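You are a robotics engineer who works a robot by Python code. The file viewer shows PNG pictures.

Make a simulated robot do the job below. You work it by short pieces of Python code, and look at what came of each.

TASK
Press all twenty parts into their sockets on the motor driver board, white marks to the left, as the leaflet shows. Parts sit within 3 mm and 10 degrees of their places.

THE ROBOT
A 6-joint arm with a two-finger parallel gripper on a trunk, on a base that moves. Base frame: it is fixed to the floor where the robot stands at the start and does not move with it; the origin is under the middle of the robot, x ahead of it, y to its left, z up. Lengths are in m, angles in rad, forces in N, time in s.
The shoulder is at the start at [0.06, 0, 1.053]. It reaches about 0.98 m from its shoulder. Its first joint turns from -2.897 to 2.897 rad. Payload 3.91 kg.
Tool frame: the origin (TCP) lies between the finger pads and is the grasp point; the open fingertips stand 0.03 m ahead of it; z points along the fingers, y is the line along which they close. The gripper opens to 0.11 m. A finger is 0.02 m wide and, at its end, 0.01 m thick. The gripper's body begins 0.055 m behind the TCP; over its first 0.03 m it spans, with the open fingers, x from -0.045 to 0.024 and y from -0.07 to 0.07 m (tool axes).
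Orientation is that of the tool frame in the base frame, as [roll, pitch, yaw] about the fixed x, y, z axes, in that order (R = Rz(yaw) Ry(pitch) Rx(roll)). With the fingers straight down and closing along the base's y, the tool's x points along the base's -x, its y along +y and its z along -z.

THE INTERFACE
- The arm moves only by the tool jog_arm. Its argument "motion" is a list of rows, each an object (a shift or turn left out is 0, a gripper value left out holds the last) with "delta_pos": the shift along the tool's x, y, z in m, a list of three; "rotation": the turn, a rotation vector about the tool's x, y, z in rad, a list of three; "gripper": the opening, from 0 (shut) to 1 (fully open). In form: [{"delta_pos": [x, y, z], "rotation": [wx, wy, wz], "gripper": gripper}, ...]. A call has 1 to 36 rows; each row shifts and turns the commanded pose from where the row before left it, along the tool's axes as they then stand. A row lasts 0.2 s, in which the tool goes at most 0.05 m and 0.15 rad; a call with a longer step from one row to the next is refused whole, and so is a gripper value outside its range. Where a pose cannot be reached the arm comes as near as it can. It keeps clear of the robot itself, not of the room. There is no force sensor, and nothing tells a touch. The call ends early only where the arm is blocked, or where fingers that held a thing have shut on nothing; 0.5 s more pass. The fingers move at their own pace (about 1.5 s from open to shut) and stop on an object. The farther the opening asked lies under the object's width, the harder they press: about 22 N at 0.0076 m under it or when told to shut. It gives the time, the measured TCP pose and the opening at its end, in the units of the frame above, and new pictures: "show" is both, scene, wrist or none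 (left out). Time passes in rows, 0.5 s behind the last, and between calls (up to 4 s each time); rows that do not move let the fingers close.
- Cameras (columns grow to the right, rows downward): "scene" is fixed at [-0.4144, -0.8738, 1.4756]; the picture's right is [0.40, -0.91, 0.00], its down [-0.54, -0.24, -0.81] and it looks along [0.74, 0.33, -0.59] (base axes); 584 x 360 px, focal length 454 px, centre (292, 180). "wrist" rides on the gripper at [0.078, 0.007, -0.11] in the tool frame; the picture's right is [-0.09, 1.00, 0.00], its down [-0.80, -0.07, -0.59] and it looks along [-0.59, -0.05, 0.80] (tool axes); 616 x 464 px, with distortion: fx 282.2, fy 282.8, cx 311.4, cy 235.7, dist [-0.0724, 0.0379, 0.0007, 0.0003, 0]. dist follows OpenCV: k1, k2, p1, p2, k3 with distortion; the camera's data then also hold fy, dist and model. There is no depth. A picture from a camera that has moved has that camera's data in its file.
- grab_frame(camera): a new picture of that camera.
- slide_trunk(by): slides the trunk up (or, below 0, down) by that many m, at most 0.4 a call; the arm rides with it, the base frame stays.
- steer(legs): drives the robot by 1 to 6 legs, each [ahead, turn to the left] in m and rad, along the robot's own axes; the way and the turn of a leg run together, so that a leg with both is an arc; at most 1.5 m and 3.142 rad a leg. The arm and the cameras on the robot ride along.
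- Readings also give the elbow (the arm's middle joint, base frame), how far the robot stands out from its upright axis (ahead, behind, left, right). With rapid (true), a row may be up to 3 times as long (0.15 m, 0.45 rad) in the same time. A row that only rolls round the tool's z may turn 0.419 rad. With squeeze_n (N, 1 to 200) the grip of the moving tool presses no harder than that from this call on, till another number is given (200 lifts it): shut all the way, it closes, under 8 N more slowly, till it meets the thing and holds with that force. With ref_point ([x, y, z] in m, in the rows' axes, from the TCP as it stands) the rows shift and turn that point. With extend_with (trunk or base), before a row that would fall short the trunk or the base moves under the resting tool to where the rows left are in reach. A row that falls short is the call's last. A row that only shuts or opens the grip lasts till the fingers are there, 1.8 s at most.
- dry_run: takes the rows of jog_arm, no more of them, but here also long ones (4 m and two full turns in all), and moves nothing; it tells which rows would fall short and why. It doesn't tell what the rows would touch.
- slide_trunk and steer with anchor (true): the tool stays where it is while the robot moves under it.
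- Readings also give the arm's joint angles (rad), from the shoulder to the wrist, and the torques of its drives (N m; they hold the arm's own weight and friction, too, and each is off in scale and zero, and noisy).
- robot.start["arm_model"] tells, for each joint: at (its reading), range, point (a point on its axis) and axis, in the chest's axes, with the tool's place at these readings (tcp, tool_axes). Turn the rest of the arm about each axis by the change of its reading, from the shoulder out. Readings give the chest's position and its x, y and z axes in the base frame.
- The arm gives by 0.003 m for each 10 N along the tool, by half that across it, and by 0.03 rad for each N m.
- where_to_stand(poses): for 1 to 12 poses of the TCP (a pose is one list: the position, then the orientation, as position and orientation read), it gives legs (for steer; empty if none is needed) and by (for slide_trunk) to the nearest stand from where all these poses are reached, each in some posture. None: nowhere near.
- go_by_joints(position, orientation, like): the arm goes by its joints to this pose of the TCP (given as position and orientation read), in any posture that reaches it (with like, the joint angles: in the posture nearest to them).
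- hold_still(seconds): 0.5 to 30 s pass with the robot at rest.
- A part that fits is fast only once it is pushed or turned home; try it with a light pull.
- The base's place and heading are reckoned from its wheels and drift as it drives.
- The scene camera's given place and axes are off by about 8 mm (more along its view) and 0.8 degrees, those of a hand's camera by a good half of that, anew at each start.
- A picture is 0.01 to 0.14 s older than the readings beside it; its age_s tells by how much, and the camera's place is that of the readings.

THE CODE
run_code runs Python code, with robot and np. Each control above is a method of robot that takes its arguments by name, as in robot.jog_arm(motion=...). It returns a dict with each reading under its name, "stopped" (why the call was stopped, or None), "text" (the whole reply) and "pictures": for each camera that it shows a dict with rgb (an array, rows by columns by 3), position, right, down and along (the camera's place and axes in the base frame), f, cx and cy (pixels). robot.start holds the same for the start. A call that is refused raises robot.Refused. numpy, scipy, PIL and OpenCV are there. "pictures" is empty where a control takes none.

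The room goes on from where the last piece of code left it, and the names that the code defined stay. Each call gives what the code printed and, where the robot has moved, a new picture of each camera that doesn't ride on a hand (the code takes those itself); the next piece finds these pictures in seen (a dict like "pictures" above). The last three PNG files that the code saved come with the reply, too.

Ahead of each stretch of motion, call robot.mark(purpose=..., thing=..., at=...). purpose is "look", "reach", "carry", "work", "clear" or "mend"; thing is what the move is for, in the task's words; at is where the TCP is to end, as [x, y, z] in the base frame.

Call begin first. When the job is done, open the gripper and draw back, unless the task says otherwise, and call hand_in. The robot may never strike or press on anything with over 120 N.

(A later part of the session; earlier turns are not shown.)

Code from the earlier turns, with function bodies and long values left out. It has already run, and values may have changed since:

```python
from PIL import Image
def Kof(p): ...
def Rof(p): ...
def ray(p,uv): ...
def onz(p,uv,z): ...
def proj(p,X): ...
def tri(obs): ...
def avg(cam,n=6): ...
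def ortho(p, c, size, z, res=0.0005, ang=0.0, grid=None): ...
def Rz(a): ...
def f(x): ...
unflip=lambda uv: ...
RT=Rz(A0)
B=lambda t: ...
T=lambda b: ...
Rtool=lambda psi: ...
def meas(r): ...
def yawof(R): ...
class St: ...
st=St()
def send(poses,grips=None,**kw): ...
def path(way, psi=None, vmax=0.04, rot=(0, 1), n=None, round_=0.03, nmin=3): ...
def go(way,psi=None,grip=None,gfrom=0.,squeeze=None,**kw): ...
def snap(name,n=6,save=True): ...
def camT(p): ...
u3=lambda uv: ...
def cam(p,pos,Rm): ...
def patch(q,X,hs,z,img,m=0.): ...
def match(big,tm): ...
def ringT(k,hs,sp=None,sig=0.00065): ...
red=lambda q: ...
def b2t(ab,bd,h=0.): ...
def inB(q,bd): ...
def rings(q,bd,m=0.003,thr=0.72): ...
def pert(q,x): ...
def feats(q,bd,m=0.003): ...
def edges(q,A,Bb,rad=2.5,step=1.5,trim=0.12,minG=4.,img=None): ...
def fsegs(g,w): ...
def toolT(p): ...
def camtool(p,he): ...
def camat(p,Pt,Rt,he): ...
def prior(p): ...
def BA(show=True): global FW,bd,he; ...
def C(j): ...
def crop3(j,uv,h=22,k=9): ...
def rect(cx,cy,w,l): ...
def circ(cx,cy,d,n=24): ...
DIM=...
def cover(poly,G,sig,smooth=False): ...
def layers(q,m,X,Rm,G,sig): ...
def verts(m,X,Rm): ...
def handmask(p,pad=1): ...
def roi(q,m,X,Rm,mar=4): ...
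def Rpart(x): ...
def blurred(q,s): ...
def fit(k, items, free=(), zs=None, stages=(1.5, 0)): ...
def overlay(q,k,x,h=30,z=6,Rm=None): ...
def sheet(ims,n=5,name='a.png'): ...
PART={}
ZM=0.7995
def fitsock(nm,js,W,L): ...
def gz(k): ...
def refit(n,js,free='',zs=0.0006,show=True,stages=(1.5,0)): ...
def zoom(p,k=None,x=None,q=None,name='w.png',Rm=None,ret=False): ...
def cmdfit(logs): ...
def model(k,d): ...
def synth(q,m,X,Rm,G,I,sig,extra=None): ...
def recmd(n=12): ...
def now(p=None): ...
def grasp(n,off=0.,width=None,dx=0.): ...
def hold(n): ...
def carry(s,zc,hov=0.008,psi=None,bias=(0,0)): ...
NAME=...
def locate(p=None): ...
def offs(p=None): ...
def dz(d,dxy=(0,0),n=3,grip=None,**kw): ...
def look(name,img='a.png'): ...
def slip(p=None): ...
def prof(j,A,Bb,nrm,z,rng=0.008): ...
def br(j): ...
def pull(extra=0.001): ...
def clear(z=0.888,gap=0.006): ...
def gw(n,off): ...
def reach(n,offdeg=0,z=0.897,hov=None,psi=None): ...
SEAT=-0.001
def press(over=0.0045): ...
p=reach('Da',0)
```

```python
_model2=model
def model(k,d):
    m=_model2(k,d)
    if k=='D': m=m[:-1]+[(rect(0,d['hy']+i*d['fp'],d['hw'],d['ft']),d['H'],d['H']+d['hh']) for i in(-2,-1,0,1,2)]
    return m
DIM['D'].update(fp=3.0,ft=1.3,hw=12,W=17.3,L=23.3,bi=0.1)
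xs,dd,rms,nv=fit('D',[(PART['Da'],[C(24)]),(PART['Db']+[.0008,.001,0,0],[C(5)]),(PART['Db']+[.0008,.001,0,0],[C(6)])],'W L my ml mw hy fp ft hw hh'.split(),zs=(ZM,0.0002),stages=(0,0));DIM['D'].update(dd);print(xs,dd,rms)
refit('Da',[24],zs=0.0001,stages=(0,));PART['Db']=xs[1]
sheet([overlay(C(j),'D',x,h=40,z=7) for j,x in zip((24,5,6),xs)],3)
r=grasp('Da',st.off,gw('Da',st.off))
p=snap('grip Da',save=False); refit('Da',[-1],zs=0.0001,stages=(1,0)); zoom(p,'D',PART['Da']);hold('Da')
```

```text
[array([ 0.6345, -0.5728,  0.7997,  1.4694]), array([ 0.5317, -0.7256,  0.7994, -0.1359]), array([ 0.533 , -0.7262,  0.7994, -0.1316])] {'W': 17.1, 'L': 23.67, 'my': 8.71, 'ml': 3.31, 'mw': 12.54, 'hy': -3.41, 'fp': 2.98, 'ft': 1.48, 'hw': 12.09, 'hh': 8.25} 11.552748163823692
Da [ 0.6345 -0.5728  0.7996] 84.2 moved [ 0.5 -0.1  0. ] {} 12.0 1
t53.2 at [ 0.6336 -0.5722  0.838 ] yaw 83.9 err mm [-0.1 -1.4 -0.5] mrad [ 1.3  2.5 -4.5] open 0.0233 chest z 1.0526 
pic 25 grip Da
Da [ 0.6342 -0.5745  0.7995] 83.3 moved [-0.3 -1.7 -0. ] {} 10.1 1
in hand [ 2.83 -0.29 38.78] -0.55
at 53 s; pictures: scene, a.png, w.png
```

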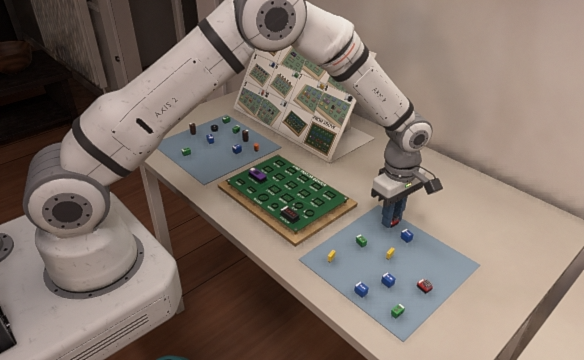

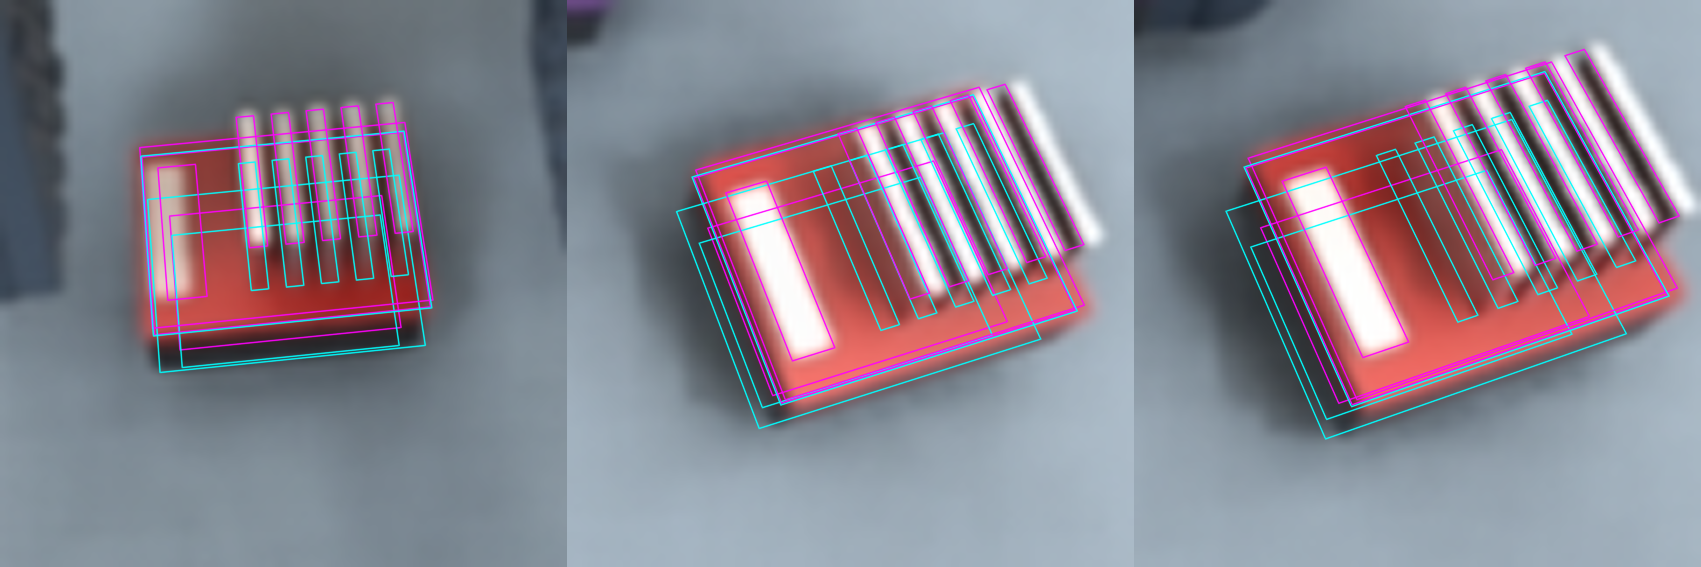

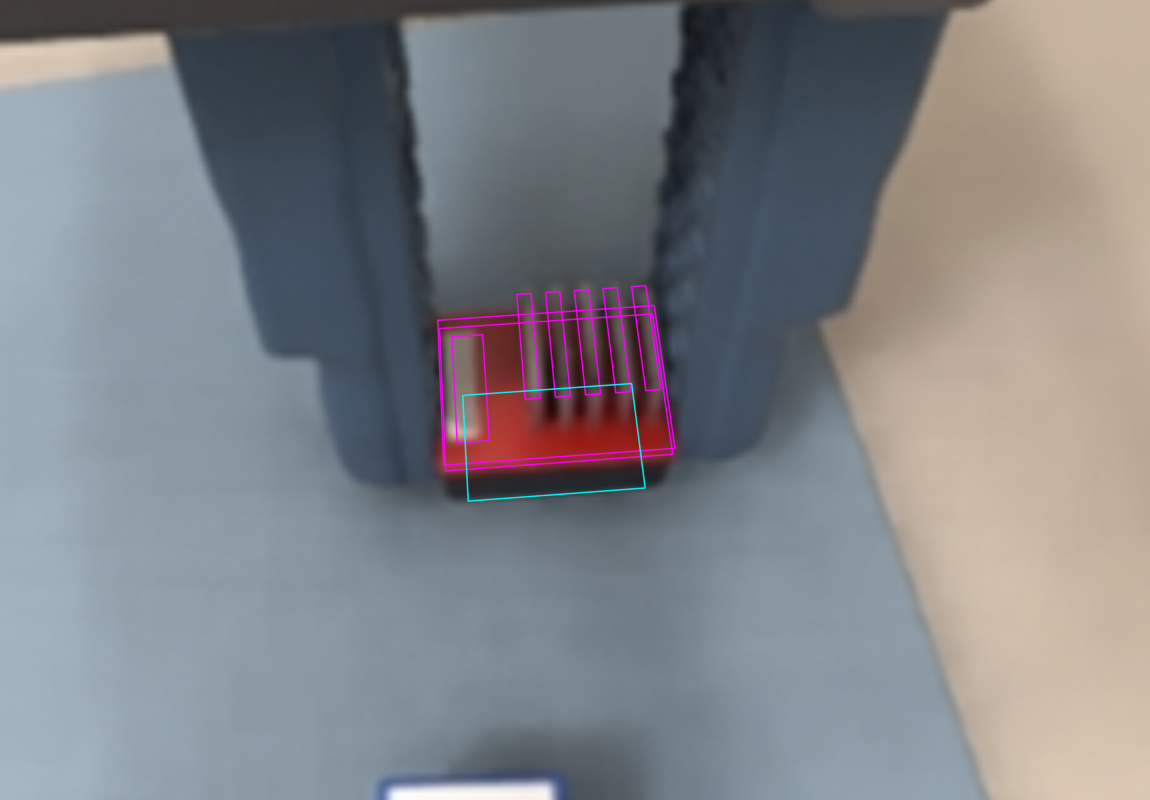

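```python
for n in('Ra','Ma'):
    for j in(24,25): refit(n,[j],zs=0.0001,stages=(1,0))
DIM['D'].update(my=9.6,hy=-3.6)
xs,dd,rms,nv=fit('D',[(PART['Da']+[0,.0017,0,0.01],[C(24)]),(PART['Da'],[C(25)])],'W L my ml mw hy fp ft hw hh'.split(),zs=(ZM,0.0001),stages=(0,0));DIM['D'].update(dd);print(xs,dd,rms);PART['Da']=xs[1];hold('Da');zoom(p,'D',PART['Da'])
```

```text
Ra [ 0.6172 -0.6224  0.7995] -9.8 moved [-0.5  2.   0.1] {} 8.8 1
Ra [ 0.6173 -0.6238  0.7994] -9.8 moved [ 0.1 -1.4 -0. ] {} 9.9 1
Ma [ 0.5349 -0.5658  0.7995] -9.8 moved [-0.7  1.7  0.3] {} 6.6 1
Ma [ 0.535  -0.5672  0.7996] -9.7 moved [ 0.1 -1.3  0. ] {} 6.9 1
[array([ 0.634 , -0.5727,  0.7995,  1.47  ]), array([ 0.6339, -0.5743,  0.7995,  1.4536])] {'W': 17.42, 'L': 23.8, 'my': 9.46, 'ml': 3.44, 'mw': 13.04, 'hy': -3.99, 'fp': 2.99, 'ft': 1.98, 'hw': 12.17, 'hh': 8.77} 9.018929395913638
in hand [ 2.69  0.02 38.81] -0.59
at 53 s; pictures: w.png
```

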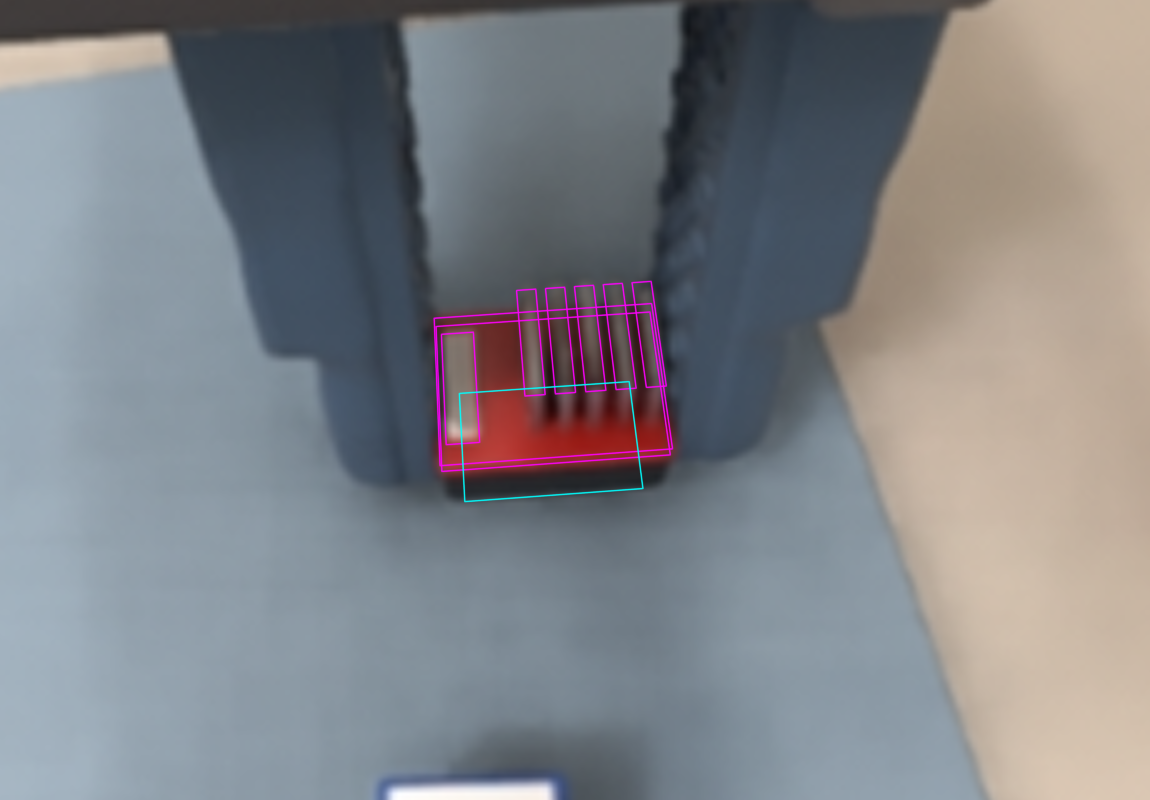

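```python
def to(s,zc=0.858):
    q=np.round(st.hyaw/(np.pi/2))*np.pi/2
    r=carry(s,zc,hov=0.0072,psi=getattr(st,'ppsi',None));st.ppsi=None
    p=snap('over '+s);locate();e,ya,X,Rm=offs();zoom(p,s[0],X,Rm=Rm,name='a.png');slip();print('torques',r['joint torques']);st.free=r['joint torques']
to('D0')
```

```text
t56.7 at [ 0.508  -0.3238  0.869 ] yaw 0.8 err mm [-0.6  1.3  1.1] mrad [0.5 5.  3.1] open 0.0232 chest z 1.0525 
pic 26 over D0
locate 21 of 21 med px 0.11 vs reading [ 0.4 -0.3 -0.6 -0.  -2.8  1.1] vs cmd [-0.13  0.1  -0.62]
part - seat mm [-0.23  0.08  6.59] yaw deg 0.27
slip (side, up) mm [-0.04 -0.23] rms 14.8
torques [0.23, -17.52, 0.32, -6.59, -0.07, 0.05, 0.03]
at 57 s; pictures: scene, w.png, a.png
```

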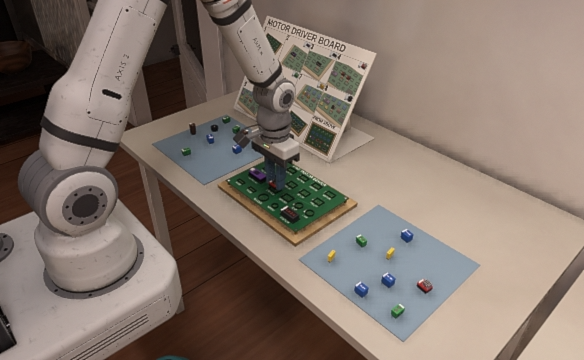

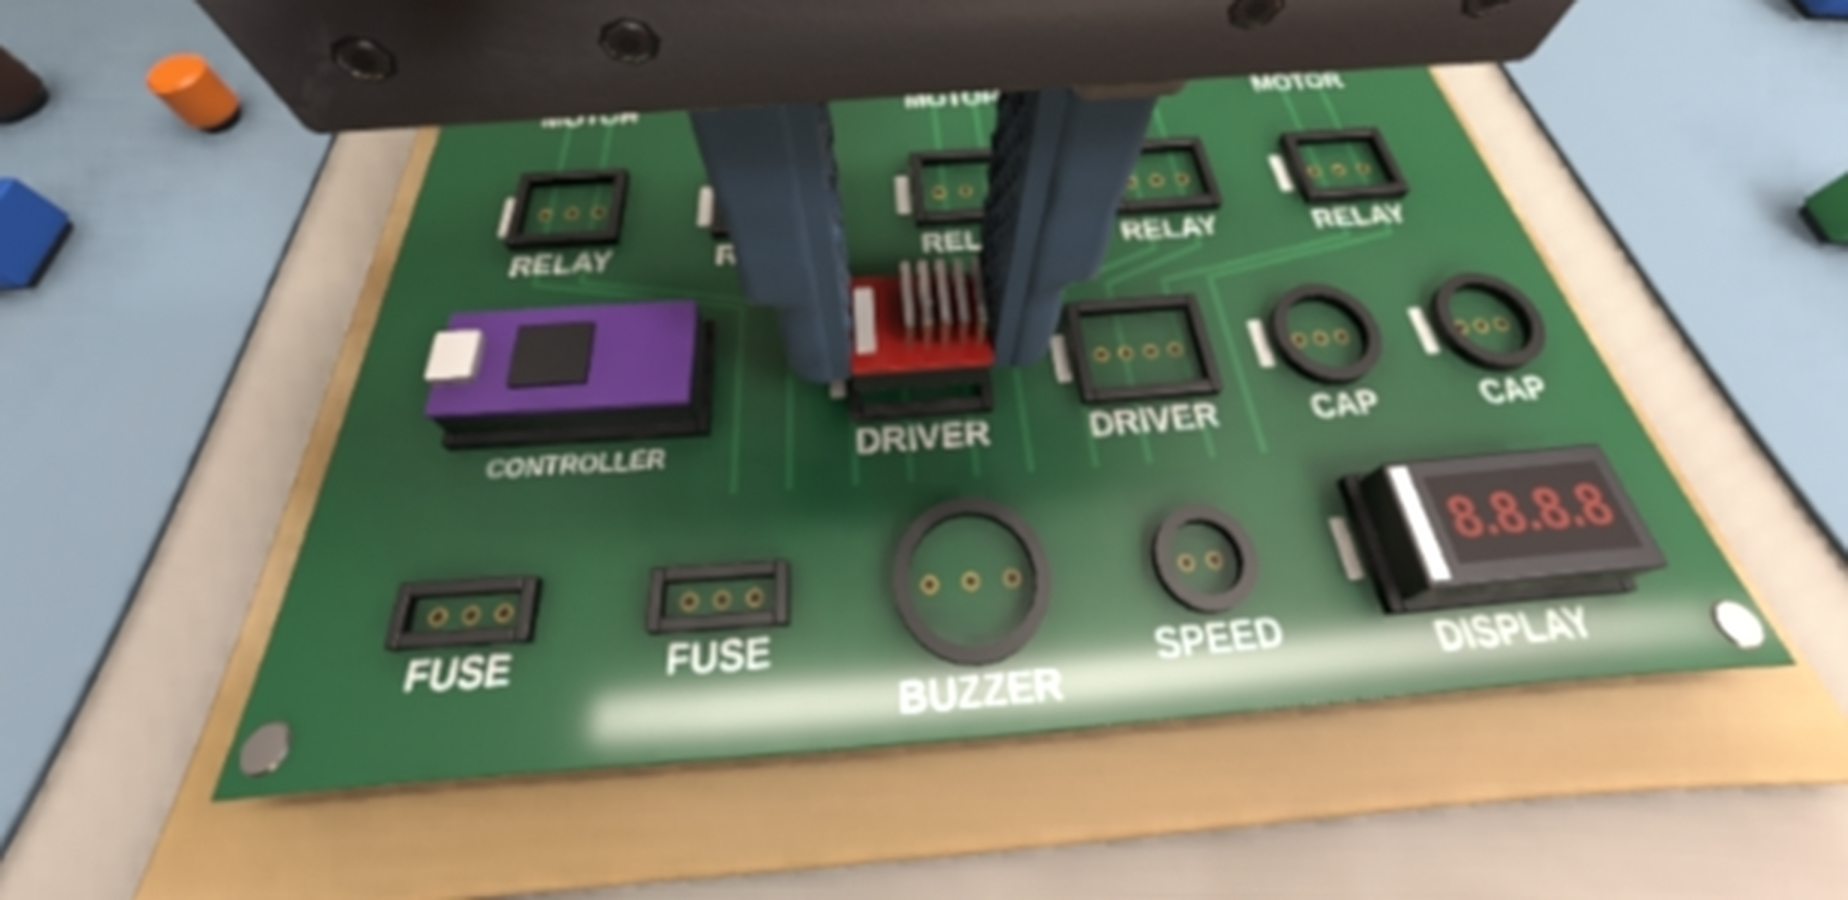

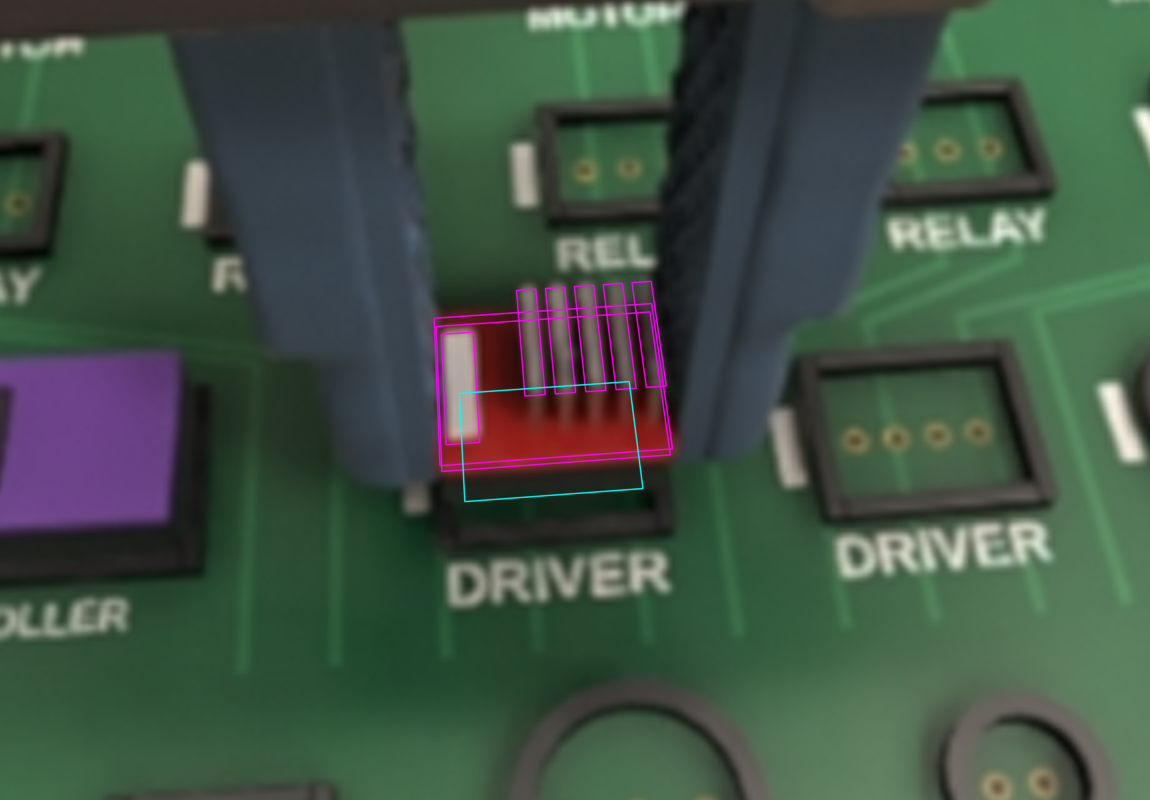

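```python
SEAT=-0.0005
def seat():
    e,ya=press()
    if e[2]>0.0008 or np.linalg.norm(e[:2])>0.0015: print('NOT DOWN');return False
    e2,_=pull();p=st.pics[-1];lag=(p['tP']-T(p['cP']))[2]
    ok=e2[2]-e[2]<0.0003;print('FAST' if ok else 'LOOSE','rise %.2f mm'%((e2[2]-e[2])*1000),'j2 change %.2f'%(st.last['joint torques'][1]-st.free[1]));slip();return ok
seat()
```

```text
part - seat mm [-0.23  0.08  6.59] yaw deg 0.27
t57.9 at [ 0.5077 -0.3247  0.8605] yaw 0.9 err mm [-1.2  0.5  4.2] mrad [0.5 5.  5.1] open 0.0232 chest z 1.053 
torques [1.55, -13.37, 0.68, -5.12, -0.17, -0.49, -0.01]
pic 27 press D0
locate 19 of 19 med px 0.12 vs reading [ 0.9 -0.5 -0.6 -1.9 -1.3  0.4] vs cmd [-0.3   0.09  3.66]
part - seat mm [-0.19 -0.07 -0.72] yaw deg 0.33
slip (side, up) mm [-0.03 -0.26] rms 14.9
t58.7 at [ 0.5077 -0.3248  0.8605] yaw 0.9 err mm [-1.1  0.4 -0.7] mrad [0.5 5.  5.1] open 0.0232 chest z 1.0525 
torques [1.24, -19.39, 0.49, -7.65, -0.24, -0.21, 0.05]
pic 28 pull D0
locate 19 of 19 med px 0.11 vs reading [ 0.9 -0.4 -0.6 -1.6 -1.1  0.2] vs cmd [-0.28  0.07 -1.19]
part - seat mm [-0.2  -0.07 -0.71] yaw deg 0.32
FAST rise 0.01 mm j2 change -1.87
slip (side, up) mm [-0.02 -0.27] rms 14.9
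at 59 s; pictures: scene, a.png
```

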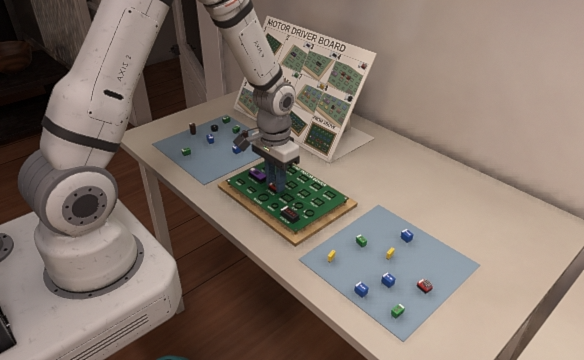

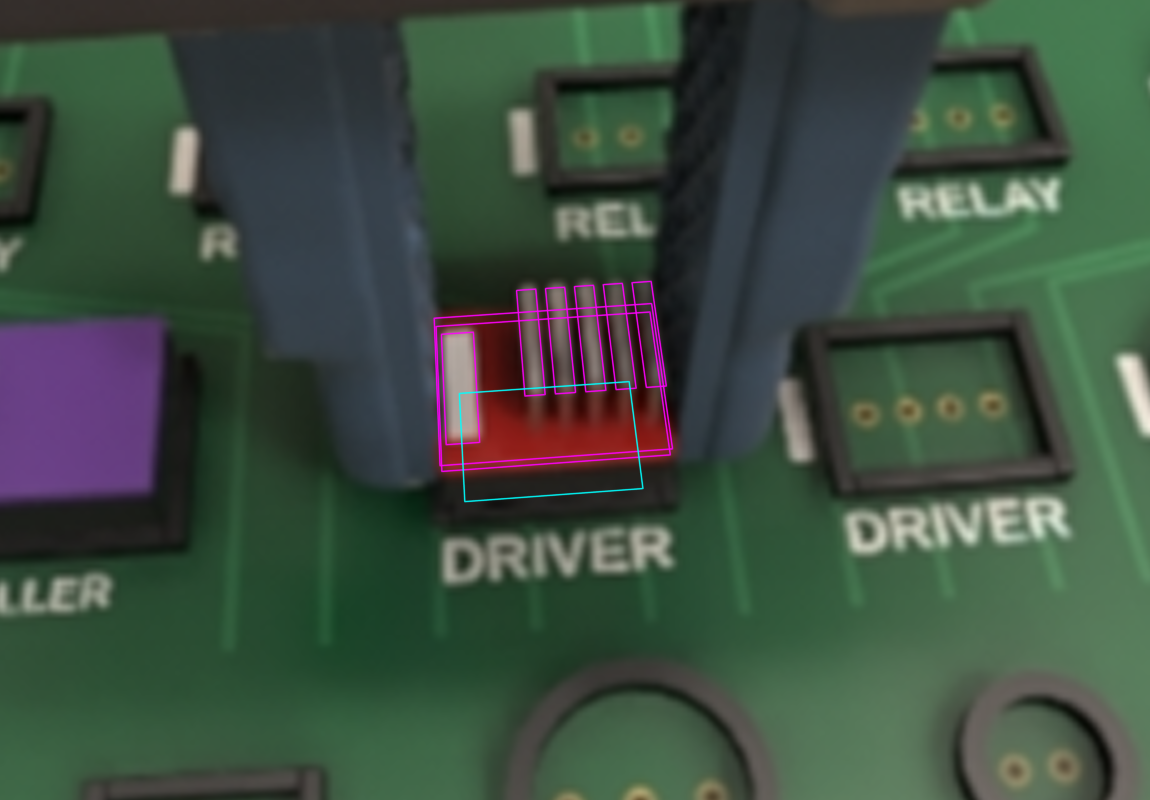

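```python
SEAT=-0.0007
def present(n,j=-1):
    q=C(j);k=n[0];x=PART[n];m=model(k,DIM[k]);G,I=roi(q,m,x[:3],Rpart(x),6);Ls,tot=layers(q,m,x[:3],Rpart(x),G,.5)
    a=np.median(I[tot>.95],0);b=np.median(I[tot<.02],0);print('part colour',a,'around',b);return np.linalg.norm(a-b)>35
def over(n,offdeg=0,psi=None,z=0.897):
    p=reach(n,offdeg,psi=psi,z=z);old=PART[n].copy()
    refit(n,[-1],zs=0.0001)
    if n[0] in'BS': PART[n][3]=old[3]
    st.z1=zoom(p,n[0],PART[n],ret=True);Image.fromarray(st.z1).save('a.png')
    assert present(n) and np.linalg.norm((PART[n]-old)[:2])<0.0045 and abs(PART[n][3]-old[3])<0.1,'part is not where expected'
def take(n):
    w=gw(n,st.off);r=grasp(n,st.off,w)
    p=snap('grip '+n,save=False);Pt,Rt=now();x=PART[n];l=Rt.T@(x[:3]-Pt);l[1]=0;x[:2]=(Pt+Rt@l)[:2]
    refit(n,[-1],zs=0.0001,stages=(1,0))
    if n[0] in'BS': PART[n][3]=yawof(RT@Rt)
    hold(n)
    Image.fromarray(np.hstack([st.z1[:,200:900],zoom(p,n[0],PART[n],ret=True)[:,200:900]])).save('b.png')
    assert abs(r['opening']-w)<0.0025 and abs(st.hp[1])<0.0007 and abs(st.hp[0])<0.004,'grip is not as expected'
def off_():
    clear();p=snap('cleared '+st.s,save=False);locate()
off_();over('Db');take('Db');to('D1')
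```

```text
t60.1 at [ 0.5088 -0.3249  0.8876] yaw 0.5 err mm [-0.   0.3 -0.4] mrad [-0.6  3.  -1.9] open 0.0292 chest z 1.0526 
pic 29 cleared D0
locate 25 of 25 med px 0.11 vs reading [-0.3 -0.4  0.6 -0.5 -2.5  0.3] vs cmd [0.06 0.22 0.36]
t63.7 at [ 0.5322 -0.7258  0.8636] yaw -8.0 err mm [ 0.5 -0.3  0.5] mrad [-0.4  1.1 -3.8] open 0.0383 chest z 1.0526 
pic 30 over Db
Db [ 0.5322 -0.7278  0.7995] -7.5 moved [ 0.5 -2.2  0.2] {} 9.2 1
part colour [129.  54.  53.] around [101.5 110.  119. ]
t65.5 at [ 0.5327 -0.7268  0.8358] yaw -7.5 err mm [ 0.9  0.6 -2.7] mrad [-1.5  1.2 -2.9] open 0.0233 chest z 1.0526 
pic 31 grip Db
Db [ 0.5316 -0.7267  0.7995] -6.9 moved [-0.7  0.2 -0. ] {} 8.1 1
in hand [ 0.99  0.13 37.54] 0.6
t69.1 at [ 0.5071 -0.37    0.8676] yaw -0.4 err mm [ 0.1 -0.8  1. ] mrad [-2.6  3.   1.9] open 0.0233 chest z 1.0526 
pic 32 over D1
locate 17 of 19 med px 0.12 vs reading [-0.6 -0.4 -0.5 -0.8 -0.7 -0.8] vs cmd [-0.29 -0.59  0.23]
part - seat mm [-0.37 -0.68  7.43] yaw deg 0.00
slip (side, up) mm [-0.    0.04] rms 9.4
torques [0.37, -17.42, 0.74, -6.36, 0.02, 0.09, 0.0]
at 69 s; pictures: scene, b.png, w.png, a.png
```

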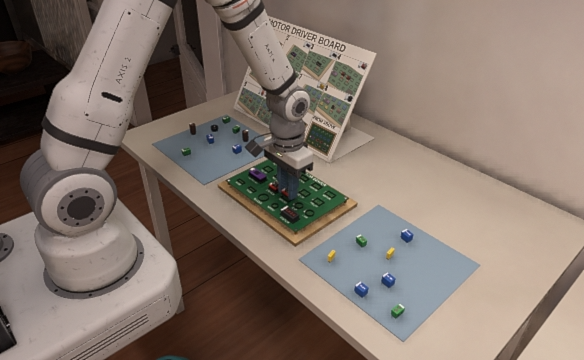

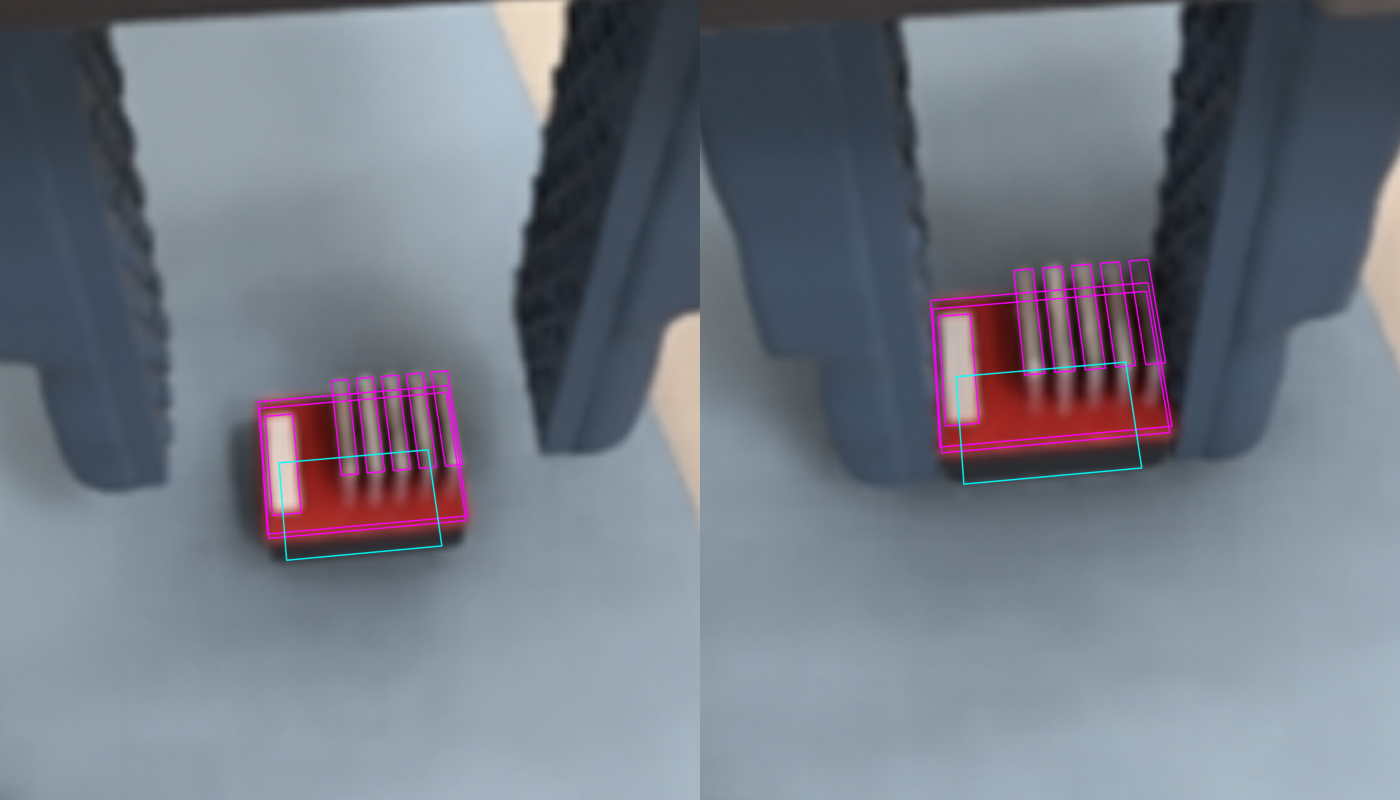

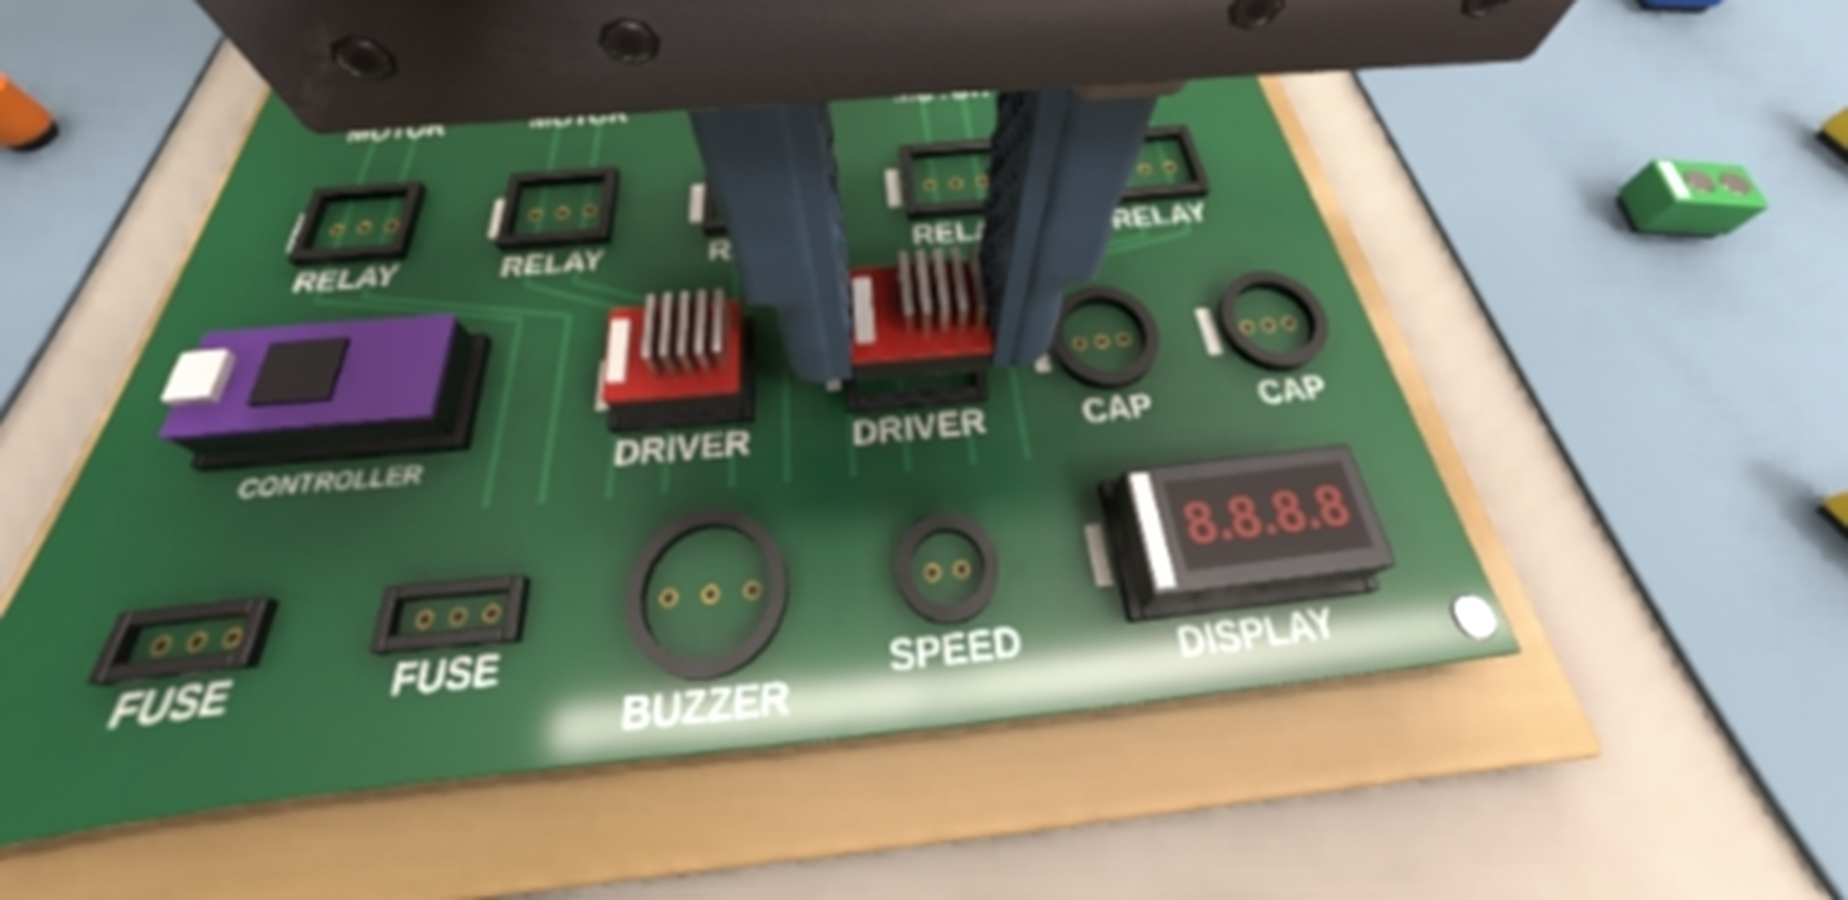

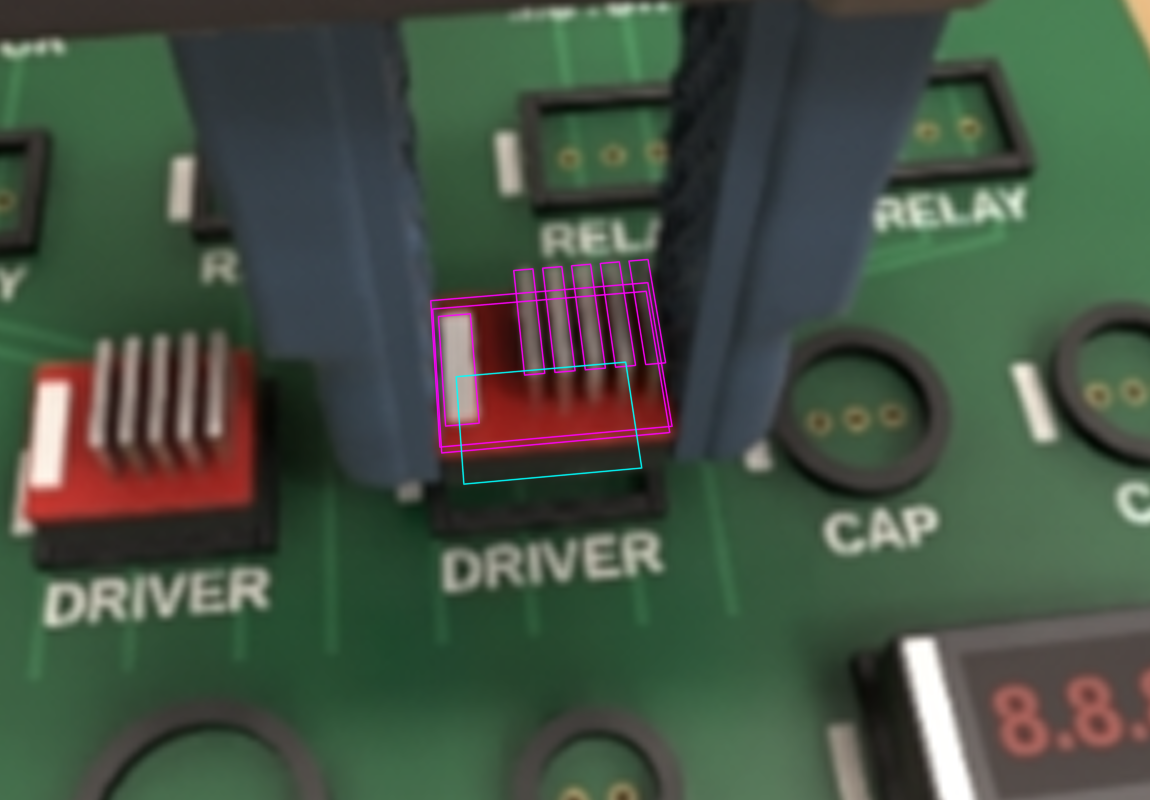

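```python
_prior=prior
def prior(p):
    P0,R0=_prior(p)
    if p['name'].startswith('grip'):
        zs=[T(p['P'])[2],2*P0[2]-T(p['P'])[2]];zc=p['cP'][2]-0.0001
        P0=P0.copy();P0[2]=zc+0.22*sum(np.clip(z-zc,-.0015,.0015) for z in zs)
    return P0,R0
def hold(n,j=-1):
    Pt,Rt=now(st.pics[j]);x=PART[n];st.hp=Rt.T@(x[:3]-Pt);st.hR=Rt.T@Rpart(x);st.hn=n;st.hpic=st.pics[j]
    st.hyaw=(x[3]-yawof(RT@Rt)+np.pi)%(2*np.pi)-np.pi
    print('in hand',(st.hp*1000).round(2),np.rad2deg(st.hyaw).round(2))
refit('Db',[31],zs=0.0001,stages=(0,));hold('Db',31)
ok=seat()
```

```text
Db [ 0.5321 -0.7268  0.7995] -6.9 moved [ 0.5 -0.1  0. ] {} 8.3 1
in hand [ 0.49  0.06 38.51] 0.6
part - seat mm [ 0.13 -0.75  6.46] yaw deg 0.01
t70.3 at [ 0.5068 -0.3691  0.8603] yaw -0.4 err mm [ 0.  -0.6  5.3] mrad [-2.6  1.   1.9] open 0.0233 chest z 1.0535 
torques [-1.12, -11.42, 0.67, -3.44, 0.11, 0.35, 0.08]
pic 33 press D1
locate 16 of 16 med px 0.09 vs reading [ 0.1  0.3 -0.9 -0.8 -0.2 -0.4] vs cmd [ 0.02 -0.49  3.68]
part - seat mm [ 0.37  0.08 -1.75] yaw deg 0.01
slip (side, up) mm [-0.02  0.07] rms 10.3
t71.0 at [ 0.507  -0.3691  0.8603] yaw -0.6 err mm [ 0.2 -0.6  0.4] mrad [-4.6  3.  -0.1] open 0.0233 chest z 1.0515 
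torques [-1.16, -18.75, 0.33, -5.39, 0.15, 0.62, 0.04]
pic 34 pull D1
locate 16 of 16 med px 0.11 vs reading [ 0.4 -0.3 -0.9 -0.5 -1.  -0.6] vs cmd [ 0.13 -0.49 -1.22]
part - seat mm [ 0.4   0.04 -1.77] yaw deg -0.10
FAST rise -0.02 mm j2 change -1.33
slip (side, up) mm [-0.07  0.07] rms 10.3
at 71 s; pictures: scene, a.png
```

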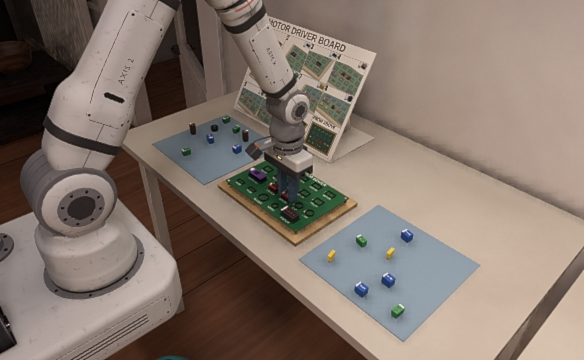

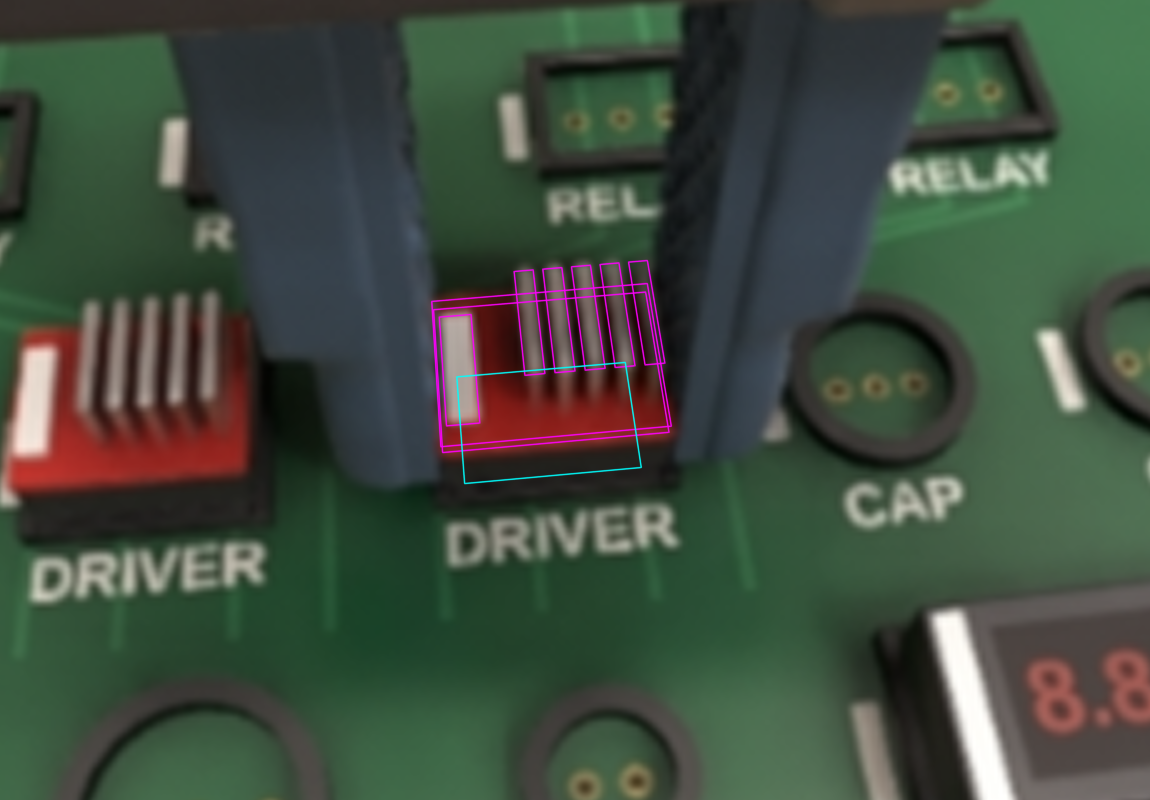

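```python
prior=_prior
xs,dd,rms,nv=fit('R',[(PART['Ra'],[C(25)]),(PART['Ra']+[0,.0014,0,0],[C(24)]),(PART['Ra']+[.001,0,0,0],[C(4)])],'W L my ml mw ty tl tw'.split(),zs=(ZM,0.0002),stages=(1,0));DIM['R'].update(dd);print(xs,dd,rms)
off_();over('Ra');take('Ra');to('R4')
```

```text
[array([ 0.6173, -0.6239,  0.7995, -0.1684]), array([ 0.6172, -0.6225,  0.7995, -0.1701]), array([ 0.6183, -0.6237,  0.7995, -0.1534])] {'W': 15.35, 'L': 20.36, 'my': 8.26, 'ml': 3.01, 'mw': 13.87, 'ty': -1.54, 'tl': 12.38, 'tw': 2.54} 8.598129546491416
t72.5 at [ 0.5064 -0.368   0.8896] yaw -0.6 err mm [-0.4  0.4  1.6] mrad [ 3.6 -2.  -0.1] open 0.0294 chest z 1.0517 
pic 35 cleared D1
locate 21 of 21 med px 0.12 vs reading [-0.7  0.5 -0.5 -1.4 -1.2 -0.8] vs cmd [-1.49  0.97  0.59]
t75.2 at [ 0.6158 -0.6237  0.8615] yaw -9.6 err mm [-1.5  0.1  1. ] mrad [-2.7 -0.5  2.8] open 0.0344 chest z 1.0517 
pic 36 over Ra
Ra [ 0.6188 -0.6248  0.7995] -9.1 moved [ 1.5 -1.   0.1] {} 8.2 1
part colour [ 47.  74. 130.] around [ 88.  97. 106.]
t77.0 at [ 0.6214 -0.6246  0.842 ] yaw -9.0 err mm [1.5 0.2 0.5] mrad [0.2 5.  3.8] open 0.02 chest z 1.0517 
pic 37 grip Ra
Ra [ 0.6184 -0.6249  0.7995] -8.7 moved [-0.4 -0.1 -0. ] {} 9.0 1
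in hand [ 2.51 -0.2  41.92] 0.4
t79.7 at [ 0.551  -0.4257  0.8706] yaw -0.2 err mm [ 0.5  1.2 -0.4] mrad [-4.6  1.   2.4] open 0.02 chest z 1.0517 
pic 38 over R4
locate 20 of 20 med px 0.12 vs reading [-0.2 -0.2  0.1 -0.5 -1.1 -0.4] vs cmd [ 0.36  0.71 -1.25]
part - seat mm [0.33 0.54 5.95] yaw deg 0.09
slip (side, up) mm [-0.    0.02] rms 4.3
torques [0.78, -18.76, 0.64, -6.73, 0.01, 0.03, 0.0]
at 80 s; pictures: scene, b.png, w.png, a.png
```

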